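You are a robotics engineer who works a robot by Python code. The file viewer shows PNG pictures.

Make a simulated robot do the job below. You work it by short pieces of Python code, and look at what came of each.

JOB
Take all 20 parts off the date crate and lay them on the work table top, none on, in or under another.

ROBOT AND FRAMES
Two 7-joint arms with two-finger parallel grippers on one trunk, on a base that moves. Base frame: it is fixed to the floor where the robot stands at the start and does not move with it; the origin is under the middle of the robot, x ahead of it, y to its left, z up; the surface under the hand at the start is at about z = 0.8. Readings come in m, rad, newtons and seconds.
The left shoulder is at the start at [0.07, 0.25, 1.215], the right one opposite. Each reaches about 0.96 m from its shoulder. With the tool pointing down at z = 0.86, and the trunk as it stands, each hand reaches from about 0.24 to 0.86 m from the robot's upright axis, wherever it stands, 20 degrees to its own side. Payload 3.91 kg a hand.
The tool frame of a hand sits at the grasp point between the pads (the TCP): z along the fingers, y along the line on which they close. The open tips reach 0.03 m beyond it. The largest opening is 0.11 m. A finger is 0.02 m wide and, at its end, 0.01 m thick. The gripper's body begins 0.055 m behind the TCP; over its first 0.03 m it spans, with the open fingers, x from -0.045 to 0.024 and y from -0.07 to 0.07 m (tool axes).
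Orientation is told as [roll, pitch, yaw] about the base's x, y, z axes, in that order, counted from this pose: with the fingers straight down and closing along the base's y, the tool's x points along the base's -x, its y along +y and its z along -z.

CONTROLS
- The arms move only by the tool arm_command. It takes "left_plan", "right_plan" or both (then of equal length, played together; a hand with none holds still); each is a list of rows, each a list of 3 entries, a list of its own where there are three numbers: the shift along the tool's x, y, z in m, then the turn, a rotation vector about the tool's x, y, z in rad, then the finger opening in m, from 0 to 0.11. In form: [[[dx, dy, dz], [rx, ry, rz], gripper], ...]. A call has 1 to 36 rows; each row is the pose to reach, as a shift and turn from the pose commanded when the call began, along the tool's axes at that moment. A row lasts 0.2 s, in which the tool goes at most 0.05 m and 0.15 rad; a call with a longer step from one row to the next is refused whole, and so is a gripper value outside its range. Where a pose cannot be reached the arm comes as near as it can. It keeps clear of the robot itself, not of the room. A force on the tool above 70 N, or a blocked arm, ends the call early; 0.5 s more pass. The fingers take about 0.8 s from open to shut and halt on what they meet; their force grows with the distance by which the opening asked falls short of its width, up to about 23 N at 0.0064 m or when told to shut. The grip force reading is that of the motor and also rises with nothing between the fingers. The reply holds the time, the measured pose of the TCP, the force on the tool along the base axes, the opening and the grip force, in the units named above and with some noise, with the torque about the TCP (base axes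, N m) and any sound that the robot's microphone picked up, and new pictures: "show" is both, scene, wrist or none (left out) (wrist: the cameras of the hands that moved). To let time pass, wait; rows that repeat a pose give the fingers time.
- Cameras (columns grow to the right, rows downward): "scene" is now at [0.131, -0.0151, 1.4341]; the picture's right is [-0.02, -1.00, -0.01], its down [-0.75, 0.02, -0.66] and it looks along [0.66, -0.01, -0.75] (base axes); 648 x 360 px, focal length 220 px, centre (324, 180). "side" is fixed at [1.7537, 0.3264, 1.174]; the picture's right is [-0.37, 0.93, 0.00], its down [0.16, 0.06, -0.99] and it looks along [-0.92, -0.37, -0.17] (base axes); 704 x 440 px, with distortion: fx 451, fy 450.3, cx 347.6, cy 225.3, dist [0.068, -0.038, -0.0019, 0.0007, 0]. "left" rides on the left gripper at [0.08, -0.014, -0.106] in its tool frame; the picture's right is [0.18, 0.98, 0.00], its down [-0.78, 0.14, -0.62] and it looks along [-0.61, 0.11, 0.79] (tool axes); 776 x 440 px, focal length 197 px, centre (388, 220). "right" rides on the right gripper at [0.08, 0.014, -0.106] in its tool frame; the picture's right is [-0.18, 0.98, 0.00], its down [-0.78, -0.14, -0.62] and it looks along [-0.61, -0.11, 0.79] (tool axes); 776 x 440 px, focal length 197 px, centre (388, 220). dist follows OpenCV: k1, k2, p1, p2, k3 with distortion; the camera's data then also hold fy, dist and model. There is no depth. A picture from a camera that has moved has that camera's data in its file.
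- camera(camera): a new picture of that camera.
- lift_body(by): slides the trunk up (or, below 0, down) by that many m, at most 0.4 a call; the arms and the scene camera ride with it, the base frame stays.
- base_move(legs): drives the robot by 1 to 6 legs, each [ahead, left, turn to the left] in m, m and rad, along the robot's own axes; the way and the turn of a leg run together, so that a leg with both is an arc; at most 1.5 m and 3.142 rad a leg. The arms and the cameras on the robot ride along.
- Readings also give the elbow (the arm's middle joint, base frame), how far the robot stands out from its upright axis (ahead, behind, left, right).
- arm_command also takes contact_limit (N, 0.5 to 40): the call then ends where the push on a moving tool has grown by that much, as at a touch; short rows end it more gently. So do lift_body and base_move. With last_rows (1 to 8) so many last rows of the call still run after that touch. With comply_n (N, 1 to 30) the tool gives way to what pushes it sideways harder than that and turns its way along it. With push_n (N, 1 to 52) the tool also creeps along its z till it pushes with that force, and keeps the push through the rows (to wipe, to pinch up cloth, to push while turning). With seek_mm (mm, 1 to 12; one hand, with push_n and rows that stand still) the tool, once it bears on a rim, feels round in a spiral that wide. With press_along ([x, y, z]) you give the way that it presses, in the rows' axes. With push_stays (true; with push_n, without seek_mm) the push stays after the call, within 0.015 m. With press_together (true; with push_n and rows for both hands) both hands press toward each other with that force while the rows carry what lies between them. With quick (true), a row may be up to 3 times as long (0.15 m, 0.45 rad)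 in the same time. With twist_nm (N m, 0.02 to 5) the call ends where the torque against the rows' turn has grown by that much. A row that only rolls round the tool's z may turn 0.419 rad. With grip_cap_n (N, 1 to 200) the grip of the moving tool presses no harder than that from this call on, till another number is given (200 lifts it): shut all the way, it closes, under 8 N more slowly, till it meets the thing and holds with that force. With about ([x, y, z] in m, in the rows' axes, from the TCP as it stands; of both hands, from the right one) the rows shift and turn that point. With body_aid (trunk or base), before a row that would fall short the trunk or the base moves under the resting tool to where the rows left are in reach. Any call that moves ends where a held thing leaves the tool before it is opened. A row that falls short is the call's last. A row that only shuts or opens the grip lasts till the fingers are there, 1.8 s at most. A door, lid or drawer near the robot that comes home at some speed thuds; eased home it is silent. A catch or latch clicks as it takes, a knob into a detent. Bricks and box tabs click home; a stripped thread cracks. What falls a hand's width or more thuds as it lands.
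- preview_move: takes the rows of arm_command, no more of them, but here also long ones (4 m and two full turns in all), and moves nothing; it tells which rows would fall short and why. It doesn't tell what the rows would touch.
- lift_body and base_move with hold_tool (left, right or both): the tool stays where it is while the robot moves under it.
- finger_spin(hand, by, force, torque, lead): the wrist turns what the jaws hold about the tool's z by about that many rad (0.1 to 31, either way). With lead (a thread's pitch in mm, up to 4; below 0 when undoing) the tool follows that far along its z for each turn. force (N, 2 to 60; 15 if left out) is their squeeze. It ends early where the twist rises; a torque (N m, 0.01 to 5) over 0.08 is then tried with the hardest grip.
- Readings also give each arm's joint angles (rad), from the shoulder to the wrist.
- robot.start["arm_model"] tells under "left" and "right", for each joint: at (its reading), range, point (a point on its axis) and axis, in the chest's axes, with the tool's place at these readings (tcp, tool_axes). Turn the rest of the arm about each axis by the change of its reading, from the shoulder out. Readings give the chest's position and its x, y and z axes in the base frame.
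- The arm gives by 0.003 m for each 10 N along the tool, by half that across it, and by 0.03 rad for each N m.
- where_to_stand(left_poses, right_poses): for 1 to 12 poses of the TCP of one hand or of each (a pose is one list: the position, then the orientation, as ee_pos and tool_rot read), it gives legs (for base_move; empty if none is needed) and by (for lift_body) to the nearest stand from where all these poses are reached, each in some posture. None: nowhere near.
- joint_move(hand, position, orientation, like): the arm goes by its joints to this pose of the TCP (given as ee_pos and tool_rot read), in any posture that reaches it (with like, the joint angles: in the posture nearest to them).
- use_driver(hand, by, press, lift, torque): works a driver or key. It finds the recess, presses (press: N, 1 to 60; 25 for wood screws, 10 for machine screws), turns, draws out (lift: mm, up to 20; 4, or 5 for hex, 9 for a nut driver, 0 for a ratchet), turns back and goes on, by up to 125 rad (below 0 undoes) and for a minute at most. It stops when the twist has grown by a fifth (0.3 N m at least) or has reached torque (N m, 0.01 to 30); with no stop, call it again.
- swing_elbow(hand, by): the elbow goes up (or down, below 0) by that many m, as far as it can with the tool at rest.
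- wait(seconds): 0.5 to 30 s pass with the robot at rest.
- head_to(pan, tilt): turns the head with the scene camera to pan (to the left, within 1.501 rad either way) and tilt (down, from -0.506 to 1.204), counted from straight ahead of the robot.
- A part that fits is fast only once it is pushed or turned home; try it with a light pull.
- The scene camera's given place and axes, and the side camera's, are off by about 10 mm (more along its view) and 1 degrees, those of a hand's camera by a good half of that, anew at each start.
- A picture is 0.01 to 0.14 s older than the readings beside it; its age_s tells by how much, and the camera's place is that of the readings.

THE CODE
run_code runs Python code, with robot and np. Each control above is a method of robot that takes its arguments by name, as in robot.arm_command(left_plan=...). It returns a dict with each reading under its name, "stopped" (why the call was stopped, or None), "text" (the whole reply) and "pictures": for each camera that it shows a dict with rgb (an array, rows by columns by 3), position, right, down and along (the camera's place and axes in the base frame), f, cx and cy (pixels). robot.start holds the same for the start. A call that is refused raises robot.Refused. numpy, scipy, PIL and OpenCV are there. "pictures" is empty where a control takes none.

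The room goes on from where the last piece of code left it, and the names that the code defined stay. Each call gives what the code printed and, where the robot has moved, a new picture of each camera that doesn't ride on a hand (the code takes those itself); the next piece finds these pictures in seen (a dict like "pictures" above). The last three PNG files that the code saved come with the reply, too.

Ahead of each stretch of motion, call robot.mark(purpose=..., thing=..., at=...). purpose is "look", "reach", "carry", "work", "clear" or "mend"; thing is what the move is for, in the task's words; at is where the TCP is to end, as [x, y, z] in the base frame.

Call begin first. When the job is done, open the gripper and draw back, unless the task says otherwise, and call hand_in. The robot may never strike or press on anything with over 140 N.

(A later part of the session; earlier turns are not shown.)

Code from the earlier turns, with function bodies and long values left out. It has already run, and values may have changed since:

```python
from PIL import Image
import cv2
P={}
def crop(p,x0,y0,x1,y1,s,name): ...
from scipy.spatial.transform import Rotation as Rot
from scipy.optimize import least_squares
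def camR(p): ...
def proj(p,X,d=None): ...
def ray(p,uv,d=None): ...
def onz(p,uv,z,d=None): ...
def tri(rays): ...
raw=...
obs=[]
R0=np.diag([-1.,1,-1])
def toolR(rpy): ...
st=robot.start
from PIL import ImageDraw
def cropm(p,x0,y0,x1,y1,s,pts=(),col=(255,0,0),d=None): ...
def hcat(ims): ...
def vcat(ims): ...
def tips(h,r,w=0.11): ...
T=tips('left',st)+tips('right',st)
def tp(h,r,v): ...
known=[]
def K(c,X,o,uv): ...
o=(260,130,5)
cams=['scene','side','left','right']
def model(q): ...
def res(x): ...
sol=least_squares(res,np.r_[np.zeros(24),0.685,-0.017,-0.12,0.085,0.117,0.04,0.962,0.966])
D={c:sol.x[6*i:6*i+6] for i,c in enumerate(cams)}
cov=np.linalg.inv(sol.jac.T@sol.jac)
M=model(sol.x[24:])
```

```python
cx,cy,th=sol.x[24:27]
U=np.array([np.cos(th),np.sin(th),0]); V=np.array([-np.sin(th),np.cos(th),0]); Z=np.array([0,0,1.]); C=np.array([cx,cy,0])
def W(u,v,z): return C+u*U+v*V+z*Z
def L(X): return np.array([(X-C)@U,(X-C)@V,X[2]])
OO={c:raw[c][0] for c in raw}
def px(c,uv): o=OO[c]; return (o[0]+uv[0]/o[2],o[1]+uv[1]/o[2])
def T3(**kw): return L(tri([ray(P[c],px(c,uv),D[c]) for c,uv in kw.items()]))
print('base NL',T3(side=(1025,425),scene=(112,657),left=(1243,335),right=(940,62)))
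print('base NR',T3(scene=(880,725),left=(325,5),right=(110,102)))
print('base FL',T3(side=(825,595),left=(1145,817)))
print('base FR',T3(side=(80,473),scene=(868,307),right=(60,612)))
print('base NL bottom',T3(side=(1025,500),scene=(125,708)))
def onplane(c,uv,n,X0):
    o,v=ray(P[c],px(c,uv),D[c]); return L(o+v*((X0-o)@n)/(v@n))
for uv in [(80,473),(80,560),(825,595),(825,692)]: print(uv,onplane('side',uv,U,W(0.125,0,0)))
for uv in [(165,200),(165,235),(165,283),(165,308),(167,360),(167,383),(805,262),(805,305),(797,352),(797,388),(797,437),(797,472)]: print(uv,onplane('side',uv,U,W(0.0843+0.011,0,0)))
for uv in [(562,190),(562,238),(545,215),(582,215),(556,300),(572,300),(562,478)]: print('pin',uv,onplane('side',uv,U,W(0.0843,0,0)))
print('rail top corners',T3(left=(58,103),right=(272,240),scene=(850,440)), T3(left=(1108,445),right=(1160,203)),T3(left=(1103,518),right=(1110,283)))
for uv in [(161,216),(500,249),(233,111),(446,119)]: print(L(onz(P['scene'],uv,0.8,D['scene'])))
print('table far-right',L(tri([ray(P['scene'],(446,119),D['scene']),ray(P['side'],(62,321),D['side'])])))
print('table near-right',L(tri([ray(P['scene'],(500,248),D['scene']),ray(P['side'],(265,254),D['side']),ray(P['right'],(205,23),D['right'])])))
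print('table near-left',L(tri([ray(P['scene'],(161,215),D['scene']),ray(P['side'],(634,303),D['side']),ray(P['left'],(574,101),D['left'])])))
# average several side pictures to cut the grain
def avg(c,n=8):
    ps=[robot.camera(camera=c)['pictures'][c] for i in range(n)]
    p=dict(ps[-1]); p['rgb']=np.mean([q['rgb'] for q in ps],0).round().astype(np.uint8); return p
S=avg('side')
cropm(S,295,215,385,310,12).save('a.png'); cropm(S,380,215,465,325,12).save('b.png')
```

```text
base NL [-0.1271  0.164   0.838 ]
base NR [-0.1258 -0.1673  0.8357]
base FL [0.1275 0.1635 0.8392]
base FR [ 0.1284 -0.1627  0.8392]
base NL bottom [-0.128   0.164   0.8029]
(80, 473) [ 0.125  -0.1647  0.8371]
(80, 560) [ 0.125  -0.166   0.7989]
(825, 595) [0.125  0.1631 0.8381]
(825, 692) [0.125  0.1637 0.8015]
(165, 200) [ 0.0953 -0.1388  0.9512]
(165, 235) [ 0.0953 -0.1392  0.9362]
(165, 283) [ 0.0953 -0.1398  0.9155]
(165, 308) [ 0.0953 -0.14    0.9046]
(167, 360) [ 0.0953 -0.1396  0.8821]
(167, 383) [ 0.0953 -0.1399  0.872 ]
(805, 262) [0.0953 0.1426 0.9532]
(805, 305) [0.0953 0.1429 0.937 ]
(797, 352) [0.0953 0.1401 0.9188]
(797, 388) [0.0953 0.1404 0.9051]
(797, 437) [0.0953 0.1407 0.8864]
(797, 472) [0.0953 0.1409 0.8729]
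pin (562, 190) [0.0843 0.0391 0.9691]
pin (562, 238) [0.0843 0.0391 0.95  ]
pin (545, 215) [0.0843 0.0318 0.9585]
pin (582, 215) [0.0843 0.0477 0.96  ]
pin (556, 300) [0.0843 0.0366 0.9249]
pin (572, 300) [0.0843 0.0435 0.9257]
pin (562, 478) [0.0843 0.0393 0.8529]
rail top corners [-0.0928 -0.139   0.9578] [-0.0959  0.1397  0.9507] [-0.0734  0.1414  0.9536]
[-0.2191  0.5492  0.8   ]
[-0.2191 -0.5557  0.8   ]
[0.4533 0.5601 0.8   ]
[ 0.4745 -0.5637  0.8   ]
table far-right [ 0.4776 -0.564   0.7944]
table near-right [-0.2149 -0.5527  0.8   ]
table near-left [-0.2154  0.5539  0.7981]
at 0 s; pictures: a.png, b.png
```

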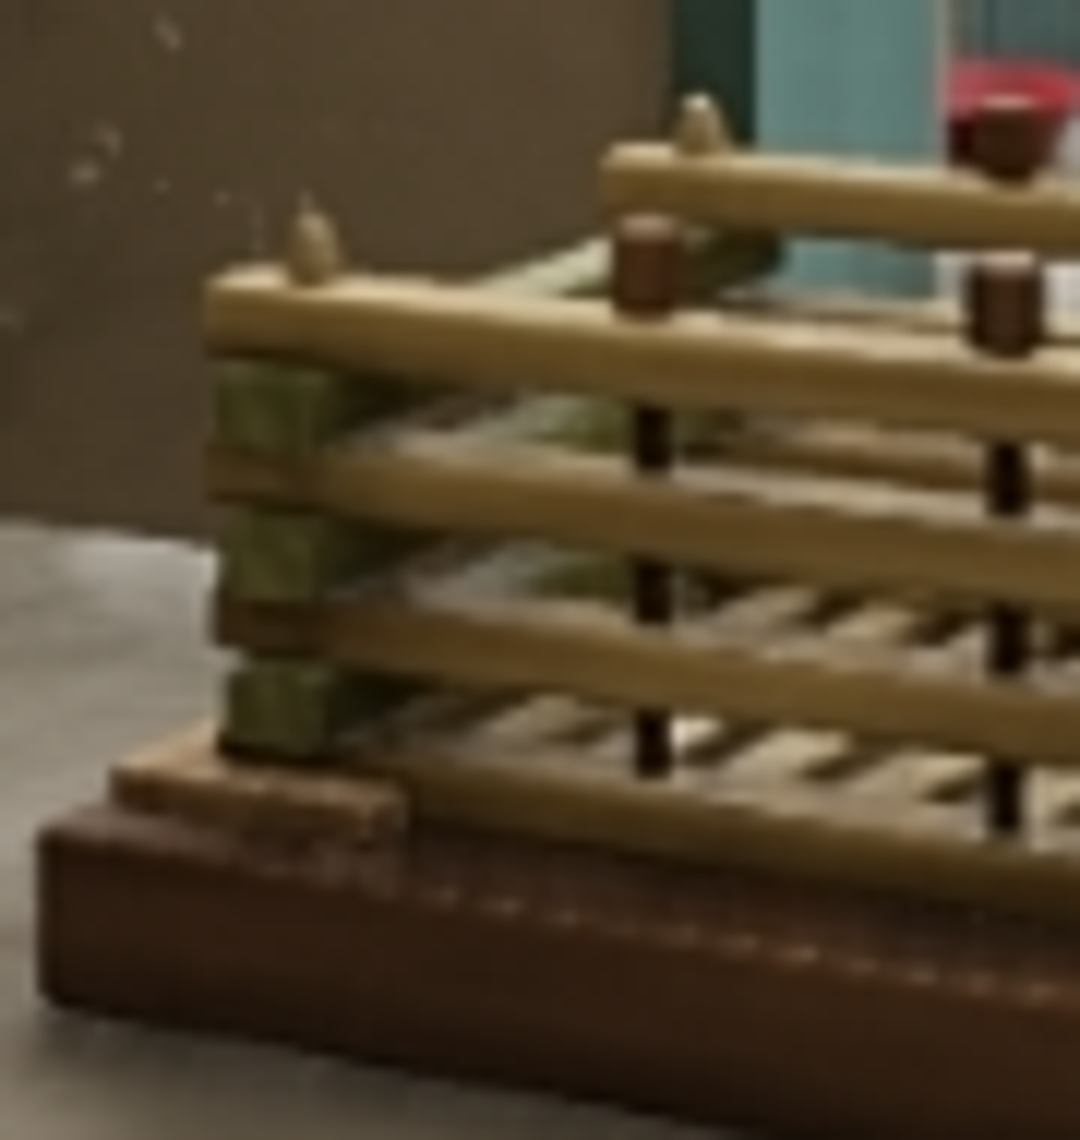

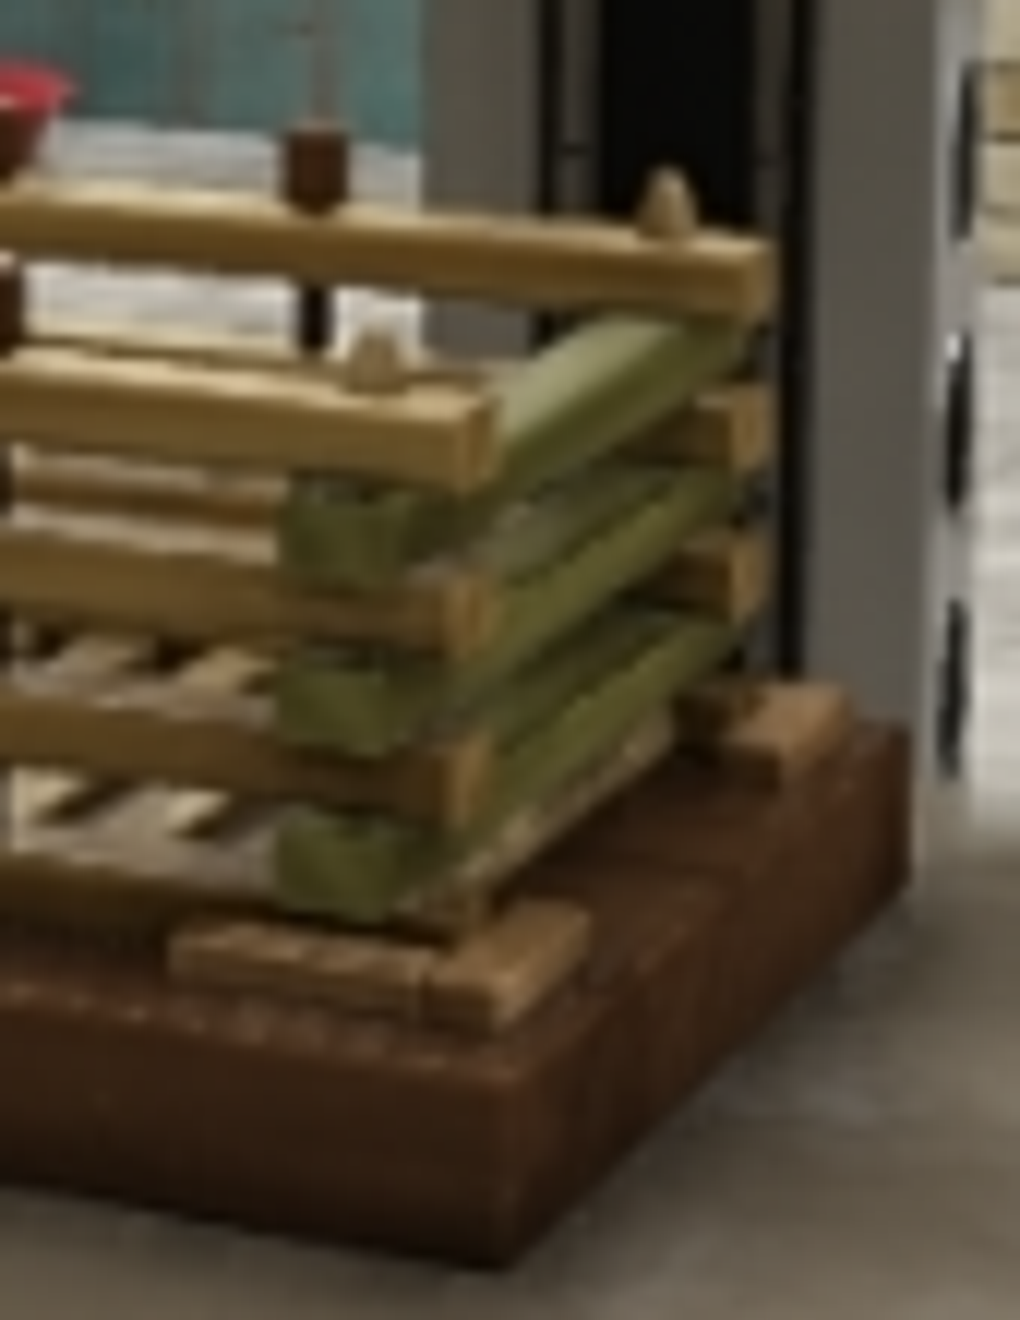

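```python
def Rz(a): return Rot.from_euler('z',a).as_matrix()
def ori(yaw,tilt=0.):
    # yaw in crate axes; tilt>0: camera side up (tool points toward the camera side), tilt<0: camera side down
    return Rz(th+yaw)@Rot.from_euler('y',tilt).as_matrix()@R0
def rpy(R): return Rot.from_matrix(R@R0.T).as_euler('xyz')
def tcp_for(X,R,depth): return np.array(X)-depth*R[:,2]
def pose6(X,R,depth): return [float(a) for a in np.r_[tcp_for(X,R,depth),rpy(R)]]
d2r=np.pi/180
print(ori(np.pi/2,50*d2r)[:,2],ori(np.pi/2,50*d2r)[:,0],ori(0,-40*d2r)[:,2],ori(0,-40*d2r)[:,0])
tests={}
for h,s in(('left',1),('right',-1)):
    tests[h]=dict(
    farpin=pose6(W(.0843,s*.04,.961),ori(s*np.pi/2,50*d2r),.022),
    farpin_up=pose6(W(.0843,s*.04,1.10),ori(s*np.pi/2,50*d2r),.022),
    nearpin_up=pose6(W(-.0843,s*.04,1.10),ori(s*np.pi/2,50*d2r),.022),
    farrail=pose6(W(.0843,0,.878),ori(s*np.pi/2),.022),
    farrail_up=pose6(W(.0843,0,1.0),ori(s*np.pi/2),.022),
    nearrail_up=pose6(W(-.0843,0,1.0),ori(s*np.pi/2),.022),
    green=pose6(W(0,s*.12,.862),ori(0),.022),
    green_up=pose6(W(0,s*.12,1.0),ori(0),.022),
    putlong=pose6(W(-.07,s*.36,.808),ori(s*np.pi/2),.022),
    putlong2=pose6(W(-.17,s*.36,.808),ori(s*np.pi/2),.022),
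    putgreen=pose6(W(.08,s*.33,.808),ori(0),.022),
    putpin=pose6(W(.2,s*.25,.812),ori(0,-40*d2r),.022),
    putpin2=pose6(W(.14,s*.42,.812),ori(0,-40*d2r),.022))
    for k,p in tests[h].items():
        r=robot.where_to_stand(**{h+'_poses':[p]})
        print(h,k,np.round(p[:3],3),{a:r[a] for a in r if a in('legs','by')})
print(r['text'])
```

```text
[-0.0999 -0.7595 -0.6428] [-0.0838 -0.6373  0.766 ] [ 0.6373 -0.0838 -0.766 ] [-0.7595  0.0999 -0.6428]
left farpin [0.776 0.033 0.975] {'legs': [[0.15, 0.0, 0.0]], 'by': 0.0}
left farpin_up [0.776 0.033 1.114] {'legs': [[0.15, 0.0, 0.0]], 'by': 0.0}
left nearpin_up [0.609 0.055 1.114] {'legs': [], 'by': 0.0}
left farrail [ 0.769 -0.024  0.9  ] {'legs': [[0.15, -0.075, 0.0]], 'by': 0.0}
left farrail_up [ 0.769 -0.024  1.022] {'legs': [[0.15, 0.0, 0.0]], 'by': 0.0}
left nearrail_up [ 0.602 -0.002  1.022] {'legs': [], 'by': 0.0}
left green [0.701 0.106 0.884] {'legs': [[0.075, 0.0, 0.0]], 'by': 0.0}
left green_up [0.701 0.106 1.022] {'legs': [[0.075, 0.0, 0.0]], 'by': 0.0}
left putlong [0.663 0.353 0.83 ] {'legs': [], 'by': -0.1}
left putlong2 [0.564 0.366 0.83 ] {'legs': [], 'by': 0.0}
left putgreen [0.808 0.304 0.83 ] {'legs': [[0.15, 0.0, 0.0]], 'by': 0.0}
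left putpin [0.902 0.211 0.829] {'legs': [[0.15, 0.0, 0.0]], 'by': 0.0}
left putpin2 [0.865 0.387 0.829] {'legs': [[0.15, 0.0, 0.0]], 'by': 0.0}
right farpin [ 0.761 -0.08   0.975] {'legs': [[0.075, 0.0, 0.0]], 'by': 0.0}
right farpin_up [ 0.761 -0.08   1.114] {'legs': [[0.075, 0.0, 0.0]], 'by': 0.0}
right nearpin_up [ 0.594 -0.058  1.114] {'legs': [], 'by': 0.0}
right farrail [ 0.769 -0.024  0.9  ] {'legs': [[0.15, 0.0, 0.0]], 'by': 0.0}
right farrail_up [ 0.769 -0.024  1.022] {'legs': [[0.15, 0.0, 0.0]], 'by': 0.0}
right nearrail_up [ 0.602 -0.002  1.022] {'legs': [], 'by': 0.0}
right green [ 0.67  -0.132  0.884] {'legs': [], 'by': -0.1}
right green_up [ 0.67  -0.132  1.022] {'legs': [], 'by': 0.0}
right putlong [ 0.569 -0.361  0.83 ] {'legs': [], 'by': 0.0}
right putlong2 [ 0.47  -0.348  0.83 ] {'legs': [], 'by': 0.0}
right putgreen [ 0.721 -0.35   0.83 ] {'legs': [[0.075, 0.0, 0.0]], 'by': 0.0}
right putpin [ 0.837 -0.285  0.829] {'legs': [[0.075, 0.0, 0.0]], 'by': 0.0}
right putpin2 [ 0.755 -0.446  0.829] {'legs': [], 'by': -0.1}
legs: []
by: -0.1
at 0 s; pictures: scene, side
```

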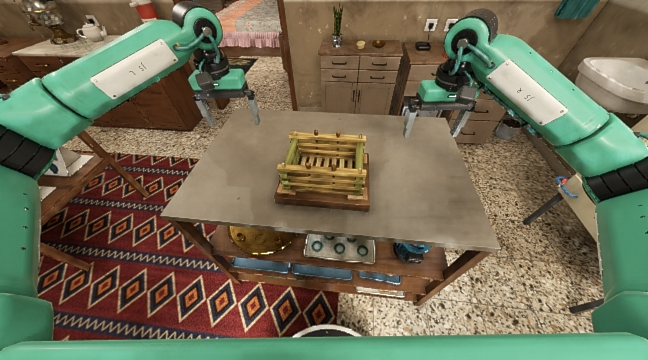

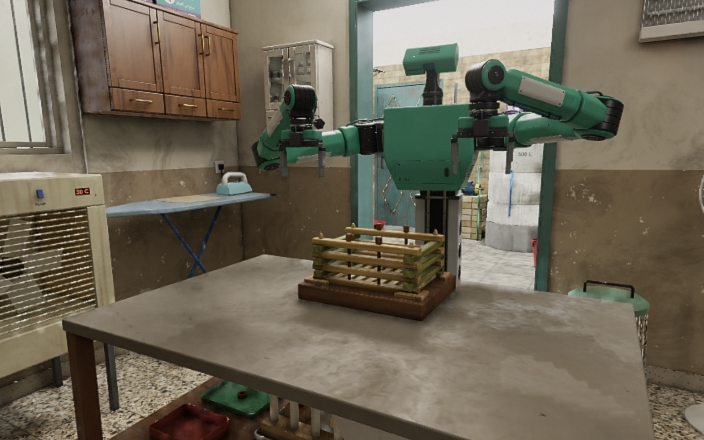

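```python
robot.mark(purpose='reach',thing='date crate',at=[0.746,0.223,1.139])
r=robot.base_move(legs=[[0.12,0,0]])
print(r['text'])
st2=r
P2={c:avg(c,4) for c in cams}
pts=list(M.values())
cropm(P2['scene'],250,140,400,270,8,pts,d=D['scene']).save('a.png')
cropm(P2['left'],0,0,400,230,3.5,pts,d=D['left']).save('b.png')
cropm(P2['right'],400,0,776,230,3.5,pts,d=D['right']).save('c.png')
```

```text
time_s: 2.0
left_ee_pos: [0.7454, 0.2226, 1.1392]
left_tool_rot: [0.0, -0.003, 0.0]
left_ft_force: [0.1, -0.1, -0.8]
left_torque: [0.01, -0.02, 0.04]
left_grip_width: 0.11
left_grasp_force: 0.1
left_joint angles: [1.609, 0.712, -1.349, 1.573, -1.534, 1.813, -2.272]
left_elbow: [0.5049, 0.4956, 1.2349]
right_ee_pos: [0.6948, -0.281, 1.1235]
right_tool_rot: [0.0, -0.004, -0.002]
right_ft_force: [-1.1, 1.1, -0.4]
right_torque: [0.0, -0.02, -0.01]
right_grip_width: 0.1101
right_grasp_force: 0.1
right_joint angles: [1.337, 0.784, -0.986, 1.759, -1.67, 2.016, -2.238]
right_elbow: [0.4798, -0.5213, 1.1578]
trunk travel left (down, up): [-0.65, 0.29]
robot x, y, heading: [0.1171, 0.0015, -0.001]
stands out: [0.681, 0.291, 0.565, 0.617]
chest position: [0.1127, -0.0118, 1.2157]
chest axes: [[1.0, -0.001, 0.0051], [0.001, 1.0, 0.0092], [-0.0051, -0.0092, 0.9999]]
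head pan, tilt: [-0.019, 0.852]
at 2 s; pictures: scene, side, a.png, b.png, c.png
```

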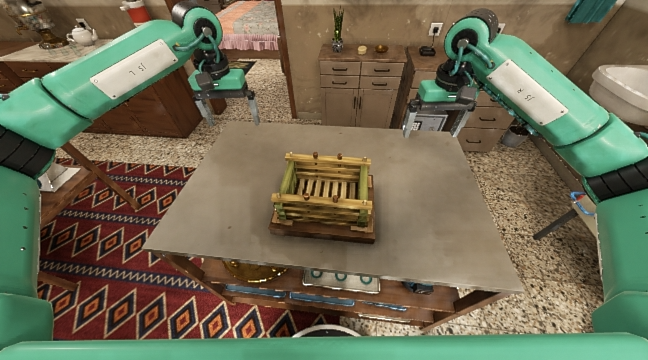

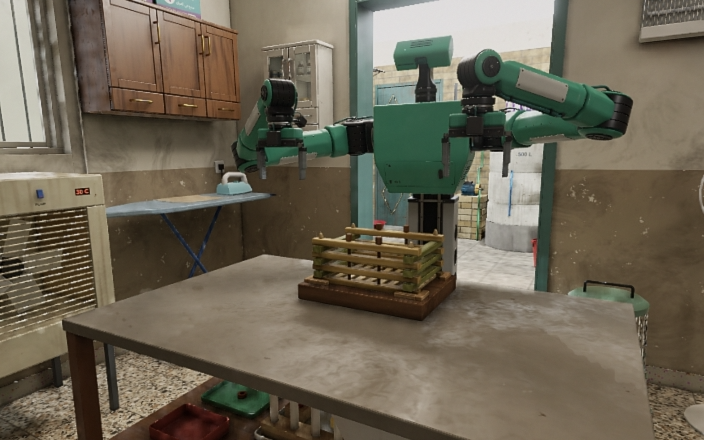

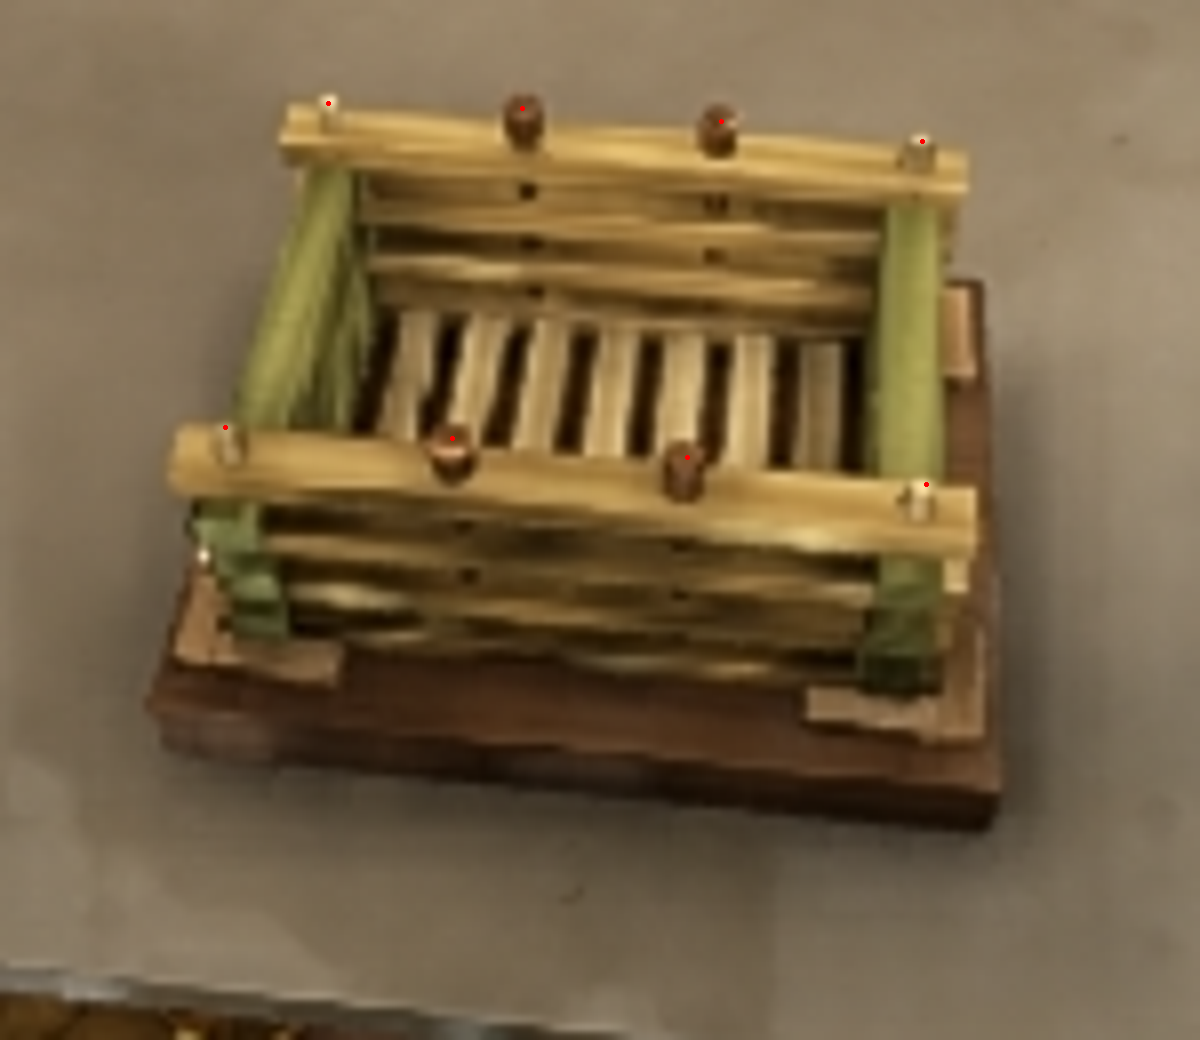

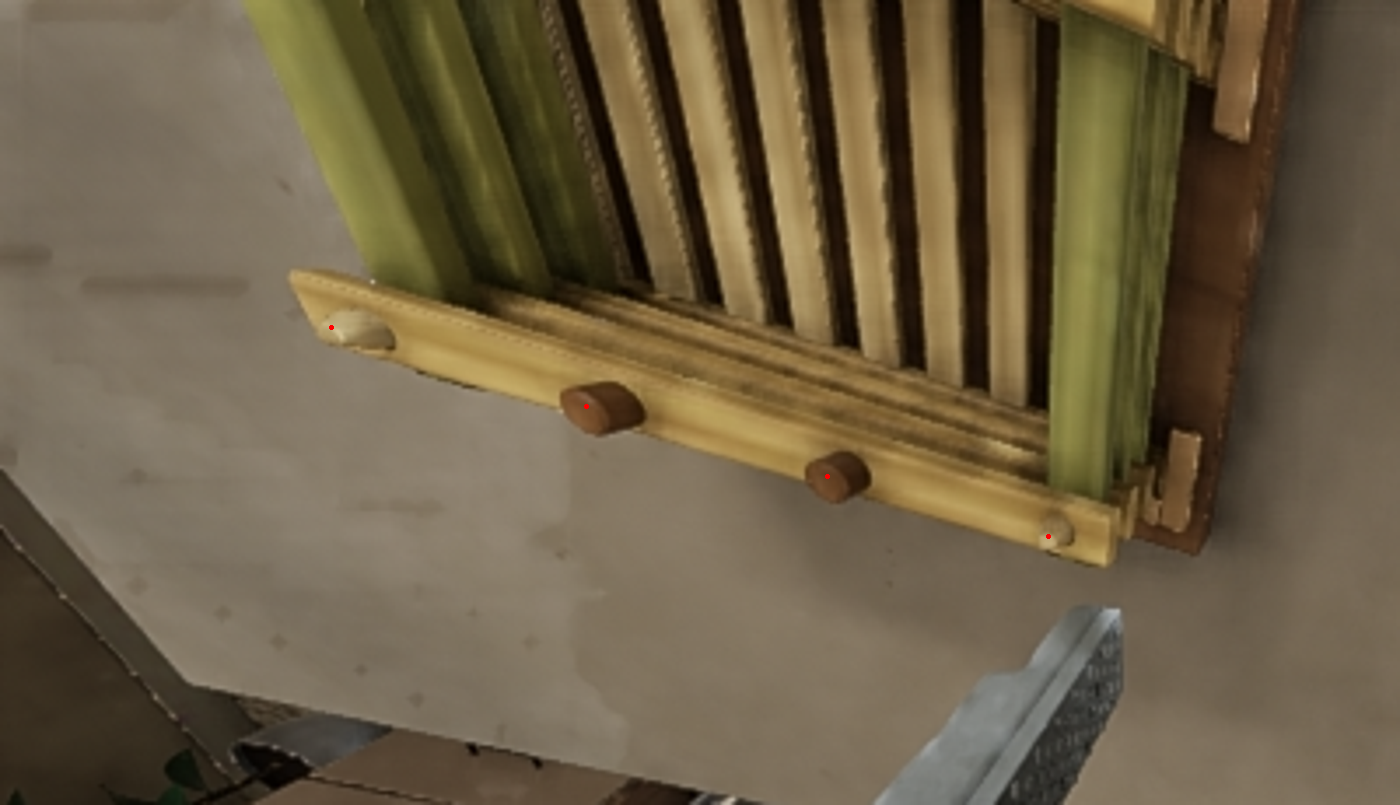

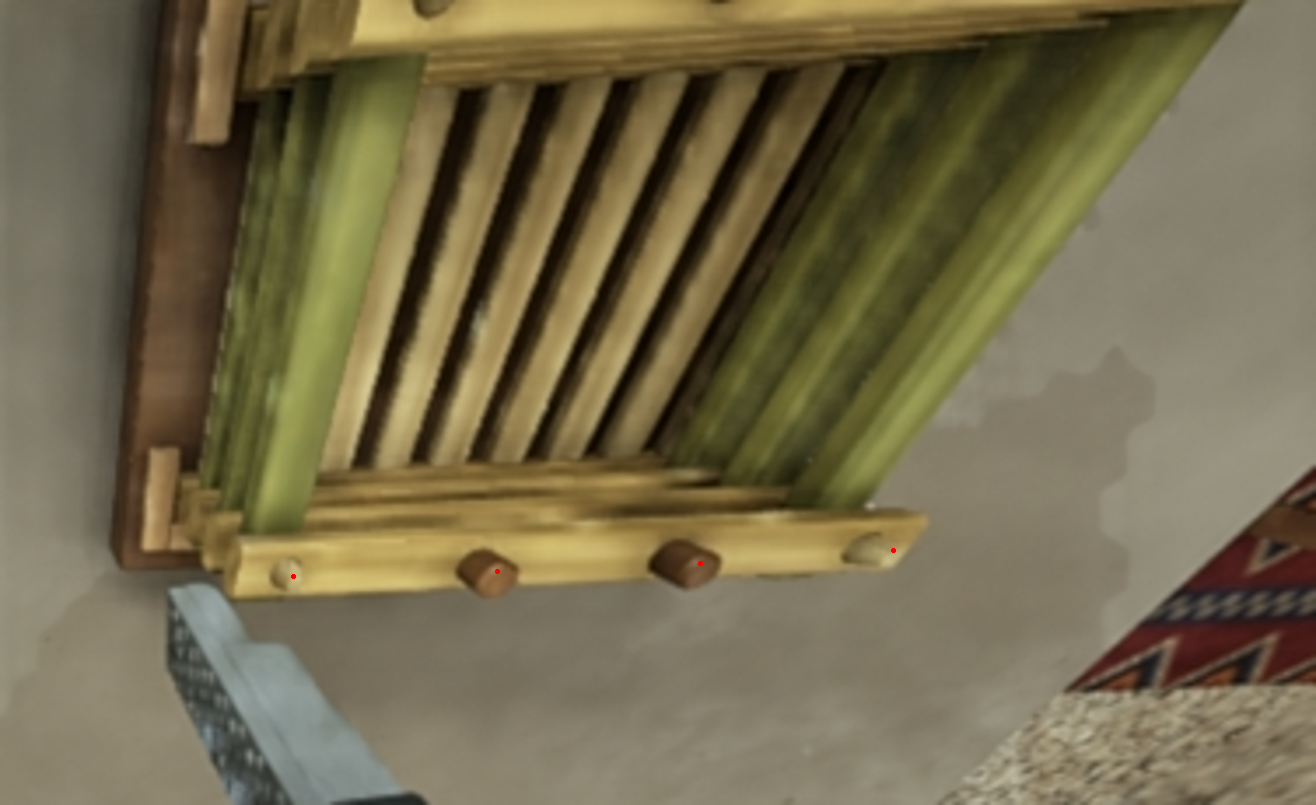

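```python
state=dict(r=st2)
def cur(h):
    r=state['r']; return np.array(r[h+'_ee_pos'],float),toolR(r[h+'_tool_rot'])
def slerp(A,B,t): return A@Rot.from_rotvec(t*Rot.from_matrix(A.T@B).as_rotvec()).as_matrix()
def lerp(a,b,t): return (a[0]+(b[0]-a[0])*t, slerp(a[1],b[1],t))
def dist(a,b): return max(np.linalg.norm(a[0]-b[0]),0.35*Rot.from_matrix(a[1].T@b[1]).magnitude())
def wp(p,R,g,v=0.045,b=0.04): return dict(p=np.array(p,float),R=R,g=g,v=v,b=b)
def traj(p0,Rs,wps,acc=0.018):
    # rounded polyline through the waypoints; returns one (p,R,g) for each 0.2 s row
    Q=[(p0,Rs)]+[(w['p'],w['R']) for w in wps]; n=len(wps)
    Ls=[max(dist(Q[i],Q[i+1]),1e-6) for i in range(n)]
    bl=[0]+[min(wps[i]['b'],0.5*Ls[i] if i>0 else 0.9*Ls[i],0.5*Ls[i+1] if i<n-2 else 0.9*Ls[i+1]) for i in range(n-1)]+[0]
    S=[(Q[0],wps[0]['v'],wps[0]['g'])]
    for i in range(n):
        t0=bl[i]/Ls[i]; t1=1-bl[i+1]/Ls[i]
        if t1>t0+1e-9:
            for t in np.linspace(t0,t1,max(8,int((t1-t0)*Ls[i]/0.002))+1)[1:]: S.append((lerp(Q[i],Q[i+1],t),wps[i]['v'],wps[i]['g']))
        if i<n-1 and bl[i+1]>0:
            a=lerp(Q[i],Q[i+1],t1); c=lerp(Q[i+1],Q[i+2],bl[i+1]/Ls[i+1])
            vb=min(max(wps[i]['v'],wps[i+1]['v']),np.sqrt(acc*bl[i+1]*1.6))
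            for t in np.linspace(0,1,25)[1:]:
                S.append((lerp(lerp(a,Q[i+1],t),lerp(Q[i+1],c,t),t),vb,wps[i if t<0.5 else i+1]['g']))
    ds=np.array([max(dist(S[i][0],S[i+1][0]),1e-8) for i in range(len(S)-1)])
    v=np.array([s[1] for s in S],float); v[0]=v[-1]=0.002
    for i in range(1,len(v)): v[i]=min(v[i],np.sqrt(v[i-1]**2+2*acc*ds[i-1]))
    for i in range(len(v)-2,-1,-1): v[i]=min(v[i],np.sqrt(v[i+1]**2+2*acc*ds[i]))
    T=np.r_[0,np.cumsum(2*ds/(v[1:]+v[:-1]))]; N=int(np.ceil(T[-1])); out=[]
    for t in np.linspace(0,T[-1],N+1)[1:]:
        i=min(np.searchsorted(T,t,side='left')-1,len(ds)-1); f=(t-T[i])/(T[i+1]-T[i])
        p,R=lerp(S[i][0],S[i+1][0],min(f,1)); out.append((p,R,S[i+1][2]))
    return out
def rows(p0,Rs,tr):
    return [[[float(a) for a in Rs.T@(p-p0)],[float(a) for a in Rot.from_matrix(Rs.T@R).as_rotvec()],float(g)] for p,R,g in tr]
def rep(r,h):
    p=np.array(r[h+'_ee_pos']); R=toolR(r[h+'_tool_rot'])
    print(f"t={r['time_s']} {h} tcp(uvz)",L(p),'F',r[h+'_ft_force'],'T',r[h+'_torque'],'w',r[h+'_grip_width'],'gf',r[h+'_grasp_force'],'stop',r['stopped'])
    ex=[l for l in r['text'].split('\n') if not l.startswith(('time_s','left_','right_','trunk travel','robot x','stands out','chest','head pan'))]
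    if ex: print('   ',ex)
def go(h,wps,**kw):
    p0,Rs=cur(h); tr=traj(p0,Rs,wps)
    r=robot.arm_command(**{h+'_plan':rows(p0,Rs,tr)},**kw); state['r']=r; rep(r,h)
    p,R=cur(h); print('    rows',len(tr),'err mm',np.round((p-wps[-1]['p'])*1000,1),'rot mrad',np.round(Rot.from_matrix(R@wps[-1]['R'].T).as_rotvec()*1000,0),'q',r[h+'_joint angles'])
    return r
def grip(h,g,n=1,**kw):
    r=robot.arm_command(**{h+'_plan':[[[0,0,0],[0,0,0],g]]*n},**kw); state['r']=r; rep(r,h); return r
def prev(h,poses):
    p0,Rs=cur(h)
    r=robot.preview_move(**{h+'_plan':rows(p0,Rs,[(p,R,0.04) for p,R in poses])}); print(r['text'])
def mark(purpose,thing,at): robot.mark(purpose=purpose,thing=thing,at=[round(float(a),3) for a in at])
DP=0.025
Rg=ori(np.pi/2,50*d2r); Rp=ori(0,-35*d2r)
Xg=W(.0843,.0403,.9645)
prev('left',[(tcp_for(Xg+0.04*Z,Rg,DP),Rg),(tcp_for(Xg,Rg,DP),Rg),(tcp_for(Xg+0.15*Z,Rg,DP),Rg),(tcp_for(W(.24,.33,.9),Rp,DP),Rp),(tcp_for(W(.24,.33,.812),Rp,DP),Rp),(tcp_for(W(.15,.3,.95),Rp,DP),Rp),(tcp_for(W(-.0843,.04,1.0),Rg,DP),Rg),(tcp_for(W(-.0843,.04,.9645),Rg,DP),Rg),(tcp_for(W(-.0843,.04,1.11),Rg,DP),Rg)])
dpin=Rg.T@(-Z)
for t in np.linspace(0,1,6): 
    R=slerp(Rg,Rp,t); d=R@dpin; print(t,[d@U,d@V,d[2]])
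p0,Rs=cur('left'); tr=traj(p0,Rs,[wp(tcp_for(Xg+0.04*Z,Rg,DP),Rg,0.036)]); print(len(tr))
```

```text
every row is in reach
0.0 [np.float64(7.283128680466455e-18), np.float64(-7.064839953040128e-17), np.float64(-0.9999999999999999)]
0.2 [np.float64(0.2508096713343689), np.float64(0.1944052566560785), np.float64(-0.9483148764780766)]
0.4 [np.float64(0.5166590063420703), np.float64(0.3003438380645252), np.float64(-0.8017836678944605)]
0.6000000000000001 [np.float64(0.7537028395280042), np.float64(0.3003438380645251), np.float64(-0.5845730139376033)]
0.8 [np.float64(0.9228467488755457), np.float64(0.1944052566560785), np.float64(-0.33250635223153185)]
1.0 [np.float64(0.9961946980917453), np.float64(-1.2224276038600822e-16), np.float64(-0.08715574274765817)]
16
at 2 s; pictures: scene, side
```

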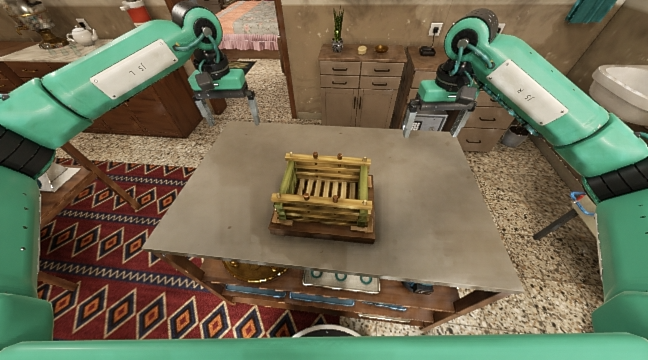

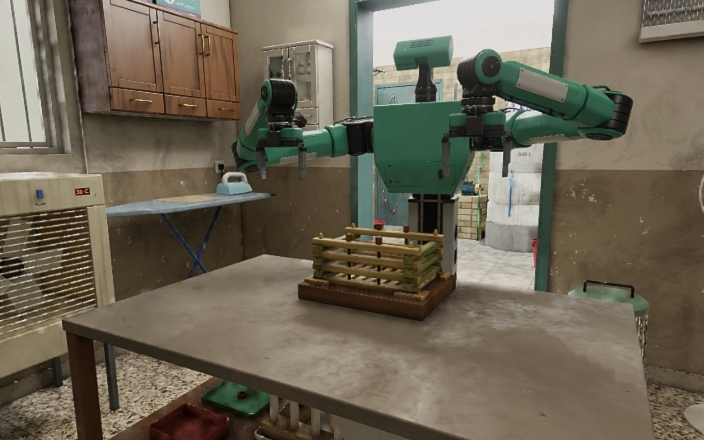

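```python
mark('reach','pin of the date crate',tcp_for(Xg,Rg,DP))
r=go('left',[wp(tcp_for(Xg+0.03*Z,Rg,DP),Rg,0.036)])
p=avg('left',3); S=avg('side',3)
def tipc(h,r):
    w=r[h+'_grip_width']; return [tp(h,r,[x,s*w/2,0.03]) for s in(-1,1) for x in(.01,-.01)]
cropm(p,288,60,488,260,5,list(M.values())+tipc('left',r),d=D['left']).save('a.png')
cropm(S,300,150,500,320,6,list(M.values())+tipc('left',r),d=D['side']).save('b.png')
```

```text
t=6.3 left tcp(uvz) [0.0863 0.0627 1.0077] F [0.5, 0.3, 0.6] T [0.03, -0.03, -0.03] w 0.0357 gf 0.0 stop None
    ["left joints allow a turn about the tool's z of: [1.92, -4.887]"]
    rows 16 err mm [ 2.4  2.9 -2.9] rot mrad [-1. -3. -2.] q [1.23, 0.536, -1.258, 1.365, -1.131, 1.14, -1.077]
at 6 s; pictures: scene, side, a.png, b.png
```

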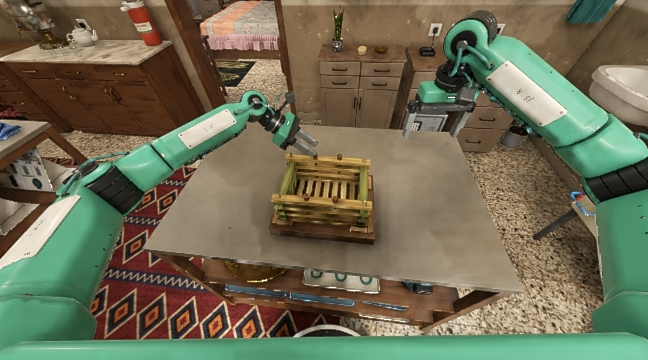

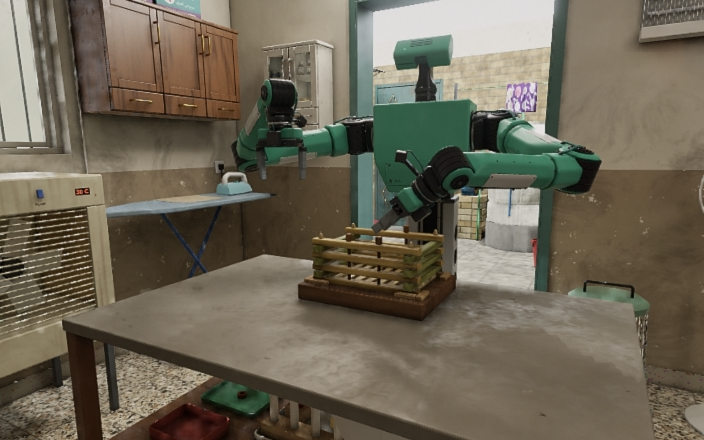

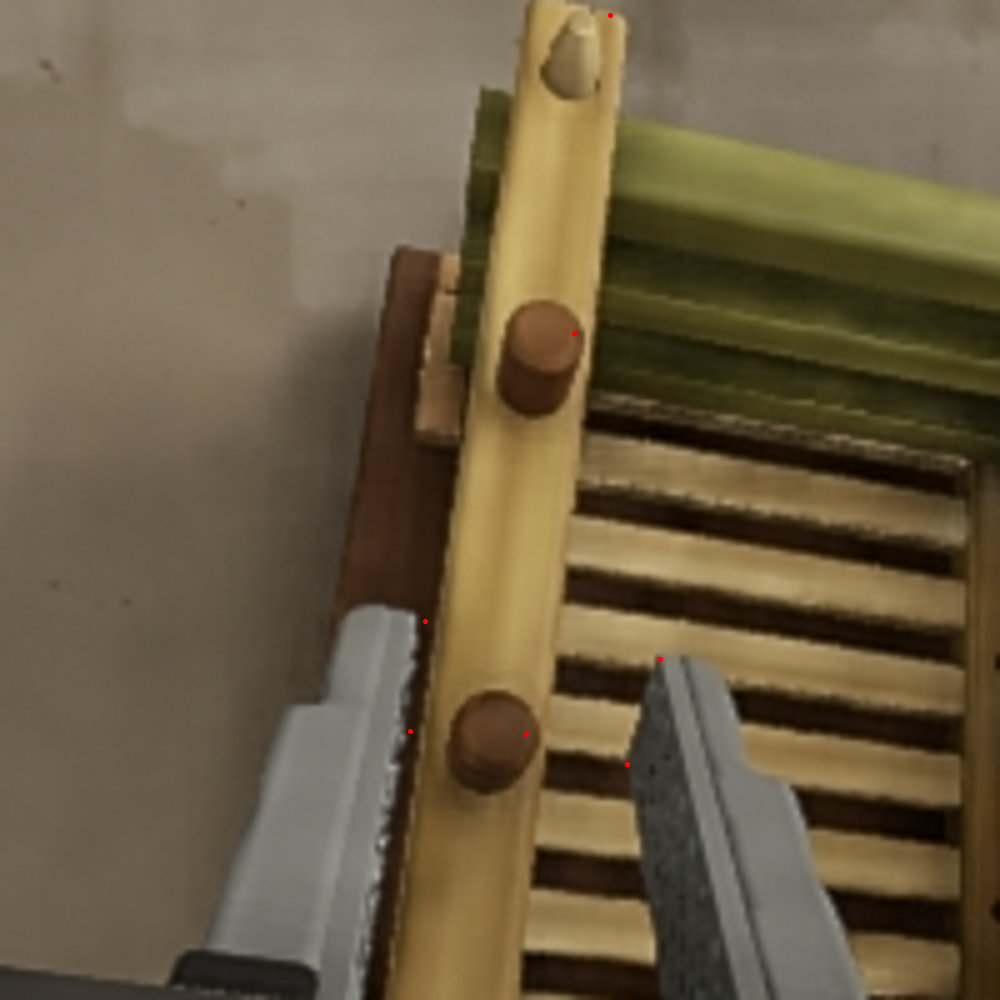

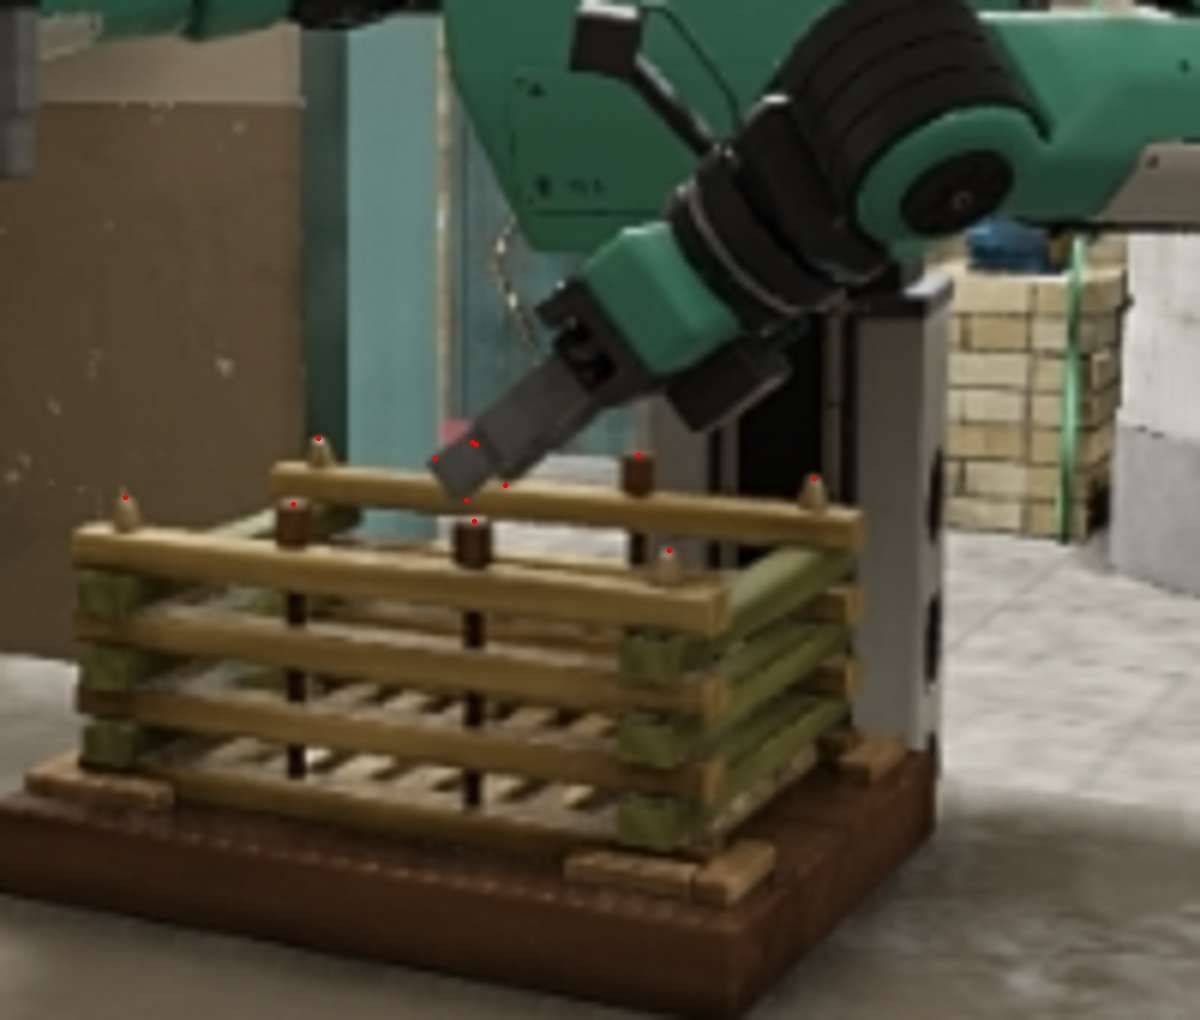

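```python
rr=robot.camera(camera='left'); print(rr['text'][:900])
P3=dict(left=p,side=S)
print(p['position'],rr['pictures']['left']['position'],tp('left',r,[.08,-.014,-.106]))
OB=[(c,P[c],k,uv) for c,k,uv in obs]; KN=[(c,P[c],X,uv) for c,X,uv in known]
def addo(c,pic,o,**kw):
    for k,uv in kw.items(): OB.append((c,pic,k,(o[0]+uv[0]/o[2],o[1]+uv[1]/o[2])))
def addk(c,pic,o,X,uv): KN.append((c,pic,X,(o[0]+uv[0]/o[2],o[1]+uv[1]/o[2])))
addo('left',P2['left'],(0,0,3.5),FR=(329,327),fr=(584,409),fl=(827,478),FL=(1050,538))
addo('right',P2['right'],(400,0,3.5),FR=(291,577),fr=(495,576),fl=(699,566),FL=(888,552))
addo('scene',P2['scene'],(250,140,8),FL=(328,103),fl=(523,108),fr=(718,120),FR=(920,141),nl=(452,441),nr=(685,459))
addo('left',p,(288,60,5),FR=(583,18),fr=(546,334),fl=(497,733))
tc=tipc('left',r)
addk('left',p,(288,60,5),tc[0],(420,612));addk('left',p,(288,60,5),tc[2],(662,655));addk('left',p,(288,60,5),tc[3],(627,762))
def res2(x):
    Dd={c:x[6*i:6*i+6] for i,c in enumerate(cams)}; Mm=model(x[24:]); r=[]
    for c,pic,k,uv in OB: r+=list((proj(pic,Mm[k],Dd[c])[0]-uv)/0.6)
    for c,pic,X,uv in KN: r+=list((proj(pic,X,Dd[c])[0]-uv)/0.6)
    for c in cams:
        s=(0.008,0.015) if c in('scene','side') else (0.004,0.009)
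        r+=list(Dd[c][:3]/s[0])+list(Dd[c][3:]/s[1])
    return np.array(r)
sol2=least_squares(res2,sol.x)
D2={c:sol2.x[6*i:6*i+6] for i,c in enumerate(cams)}
print(D2,sol2.x[24:],sol.x[24:],sol2.cost)
e=sol2.fun.reshape(-1,2)*0.6
for i,(c,pic,k,uv) in enumerate(OB+KN): print(c,k if isinstance(k,str) else 'tip',np.round(e[i],1),end='; ')
```

```text
taken
[0.797  0.0655 1.1372] [0.797  0.0655 1.1372] [0.7964 0.0659 1.1371]
{'scene': array([-0.0027, -0.0006, -0.0135, -0.0036, -0.0101,  0.003 ]), 'side': array([-0.004 ,  0.0091, -0.0118,  0.0032,  0.0039,  0.0075]), 'left': array([-0.0021, -0.0055,  0.0041, -0.0163, -0.0175, -0.0059]), 'right': array([ 0.0069,  0.0014, -0.0026, -0.0116,  0.0075,  0.    ])} [ 0.6888 -0.0125 -0.1327  0.0849  0.1206  0.0403  0.9613  0.966 ] [ 0.6852 -0.0128 -0.1308  0.0843  0.1205  0.0403  0.9646  0.9686] 53.6808482128374
scene FL [-0.5 -0.4]; scene FR [0.1 0.1]; scene NL [0. 0.]; scene NR [ 0.3 -0. ]; scene fl [-0.   0.4]; scene fr [0.1 0.3]; scene nl [0.1 0.2]; scene nr [0.2 0.1]; side FR [-0.3  0.8]; side FL [-0.1 -0.3]; side NR [-0.3  0.6]; side NL [0. 1.]; side fr [0.1 0.5]; side fl [0.4 0.4]; side nr [-0.3  0.2]; side nl [0.  0.5]; left NR [-0.8 -1.1]; left NL [-0.2  0.1]; left FR [ 0.1 -0.7]; left nr [0.2 0.8]; left nl [ 0.1 -0. ]; left fr [-0.3  0.3]; left fl [-0.5  0.8]; right NR [0.7 0.1]; right NL [-0.7 -0.5]; right FL [ 0.1 -0.9]; right nr [-0.2  0.4]; right nl [0.5 0.4]; right fl [-0.5  0.7]; left FR [0.6 0.5]; left fr [0.5 0.2]; left fl [0.1 0.6]; left FL [-0.5  0.3]; right FR [0.3 0.6]; right fr [ 0.2 -0.3]; right fl [-0.3 -0. ]; right FL [0.6 0.1]; scene FL [0.3 0. ]; scene fl [-0.1 -0.1]; scene fr [ 0.3 -0. ]; scene FR [0.1 0.1]; scene nl [-0.  -0.4]; scene nr [ 0.1 -0.3]; left FR [ 0.8 -0.2]; left fr [0.6 0. ]; left fl [0.3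 0.3]; left tip [-0.8 -0.7]; left tip [ 0.3 -0.4]; left tip [ 0.  -1.5]; left tip [-1.1 -0. ]; right tip [-0.1 -0.5]; right tip [0.2 0.7]; right tip [ 0.  -0.4]; right tip [-0.4  0.1]; scene tip [-0.5 -0.1]; scene tip [-0.1  0.1]; scene tip [-0.5  0.1]; scene tip [0.2 0. ]; side tip [ 0.5 -1. ]; side tip [ 0.4 -1.1]; side tip [-0.1 -1.2]; side tip [-0.4 -0.4]; left tip [0.9 1.4]; left tip [-0.5  0.3]; left tip [-0.1 -0.1];
at 6 s; pictures: none, as the robot has not moved
```

```python
zd=[np.array([0,0,-1.])]*16+[Rg[:,2]]*3
def res3(x):
    Dd={c:x[6*i:6*i+6] for i,c in enumerate(cams)}; Mm=model(x[24:32]); r=[]
    for c,pic,k,uv in OB: r+=list((proj(pic,Mm[k],Dd[c])[0]-uv)/0.6)
    for (c,pic,X,uv),z in zip(KN,zd): r+=list((proj(pic,X+z*x[32],Dd[c])[0]-uv)/0.6)
    for c in cams:
        s=(0.008,0.015) if c in('scene','side') else (0.004,0.009)
        r+=list(Dd[c][:3]/s[0])+list(Dd[c][3:]/s[1])
    return np.array(r+[x[32]/0.003])
sol3=least_squares(res3,np.r_[sol2.x,0])
D3={c:sol3.x[6*i:6*i+6] for i,c in enumerate(cams)}
print(D3,sol3.x[24:],sol3.cost)
print(np.sqrt(np.diag(np.linalg.inv(sol3.jac.T@sol3.jac)))[24:])
e=sol3.fun[:-1].reshape(-1,2)*0.6
for i,(c,pic,k,uv) in enumerate(OB+KN): print(c,k if isinstance(k,str) else 'tip',np.round(e[i],1),end='; ')
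```

```text
{'scene': array([-0.0027, -0.0004, -0.0133, -0.0034, -0.01  ,  0.003 ]), 'side': array([-0.0041,  0.0091, -0.0118,  0.003 ,  0.004 ,  0.0076]), 'left': array([-0.002 , -0.0056,  0.0042, -0.0165, -0.0178, -0.0059]), 'right': array([ 0.0069,  0.0013, -0.0024, -0.0116,  0.0075,  0.0002])} [ 0.6888 -0.0126 -0.1328  0.0849  0.1206  0.0402  0.9612  0.9659  0.0002] 53.65284883632121
[0.0003 0.0004 0.0017 0.0001 0.0003 0.0002 0.0007 0.0007 0.0007]
scene FL [-0.5 -0.4]; scene FR [0.1 0.1]; scene NL [0. 0.]; scene NR [ 0.3 -0. ]; scene fl [-0.   0.4]; scene fr [0.1 0.3]; scene nl [0.1 0.2]; scene nr [0.2 0.1]; side FR [-0.3  0.8]; side FL [-0.1 -0.3]; side NR [-0.3  0.6]; side NL [0. 1.]; side fr [0.1 0.5]; side fl [0.4 0.4]; side nr [-0.3  0.2]; side nl [0.  0.5]; left NR [-0.8 -1.1]; left NL [-0.2  0.1]; left FR [ 0.1 -0.7]; left nr [0.2 0.8]; left nl [ 0. -0.]; left fr [-0.3  0.3]; left fl [-0.5  0.8]; right NR [0.7 0.1]; right NL [-0.7 -0.5]; right FL [ 0.1 -0.9]; right nr [-0.2  0.4]; right nl [0.5 0.4]; right fl [-0.5  0.7]; left FR [0.6 0.5]; left fr [0.5 0.2]; left fl [0.1 0.6]; left FL [-0.5  0.3]; right FR [0.2 0.6]; right fr [ 0.2 -0.3]; right fl [-0.3 -0. ]; right FL [0.6 0.1]; scene FL [ 0.3 -0. ]; scene fl [-0.1 -0.1]; scene fr [ 0.3 -0. ]; scene FR [0.1 0.1]; scene nl [-0.  -0.4]; scene nr [ 0.1 -0.3]; left FR [ 0.8 -0.2]; left fr [0.6 0. ]; left fl [0.3 0.3]; left tip [-0.8 -0.7]; left tip [ 0.4 -0.5]; left tip [ 0.1 -1.5]; left tip [-1. -0.]; right tip [-0.1 -0.5]; right tip [0.2 0.7]; right tip [ 0.  -0.5]; right tip [-0.4  0. ]; scene tip [-0.5 -0.1]; scene tip [-0.1  0.1]; scene tip [-0.5  0.1]; scene tip [0.2 0.1]; side tip [ 0.5 -0.9]; side tip [ 0.4 -1.1]; side tip [-0.1 -1.2]; side tip [-0.4 -0.4]; left tip [0.9 1.4]; left tip [-0.5  0.3]; left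 tip [-0.1 -0.2];
at 6 s; pictures: none, as the robot has not moved
```

```python
D=D3; cx,cy,th=sol3.x[24:27]; th=-0.132
U=np.array([np.cos(th),np.sin(th),0]); V=np.array([-np.sin(th),np.cos(th),0]); C=np.array([cx,cy,0])
M=model(sol3.x[24:32]); A=0.085; B=0.1205; BP=0.040
Rg=ori(np.pi/2,50*d2r); Rp=ori(0,-35*d2r)
Xg=W(A,BP,.9635)
mark('reach','pin of the date crate',tcp_for(Xg,Rg,DP))
r=go('left',[wp(tcp_for(Xg,Rg,DP),Rg,0.036,v=0.015)])
p=avg('left',2); 
cropm(p,328,130,468,260,7,list(M.values())+tipc('left',r),d=D['left']).save('a.png')
S=avg('side',3); cropm(S,340,190,440,270,10,list(M.values())+tipc('left',r),d=D['side']).save('b.png')
```

```text
t=7.2 left tcp(uvz) [0.084  0.0584 0.98  ] F [0.6, 0.4, 1.0] T [-0.01, 0.0, -0.01] w 0.0357 gf 0.1 stop None
    ["left joints allow a turn about the tool's z of: [1.92, -4.887]"]
    rows 3 err mm [-1.1 -0.6  0.4] rot mrad [-1. -1. -2.] q [1.196, 0.518, -1.267, 1.335, -1.143, 1.121, -1.115]
at 7 s; pictures: scene, side, a.png, b.png
```

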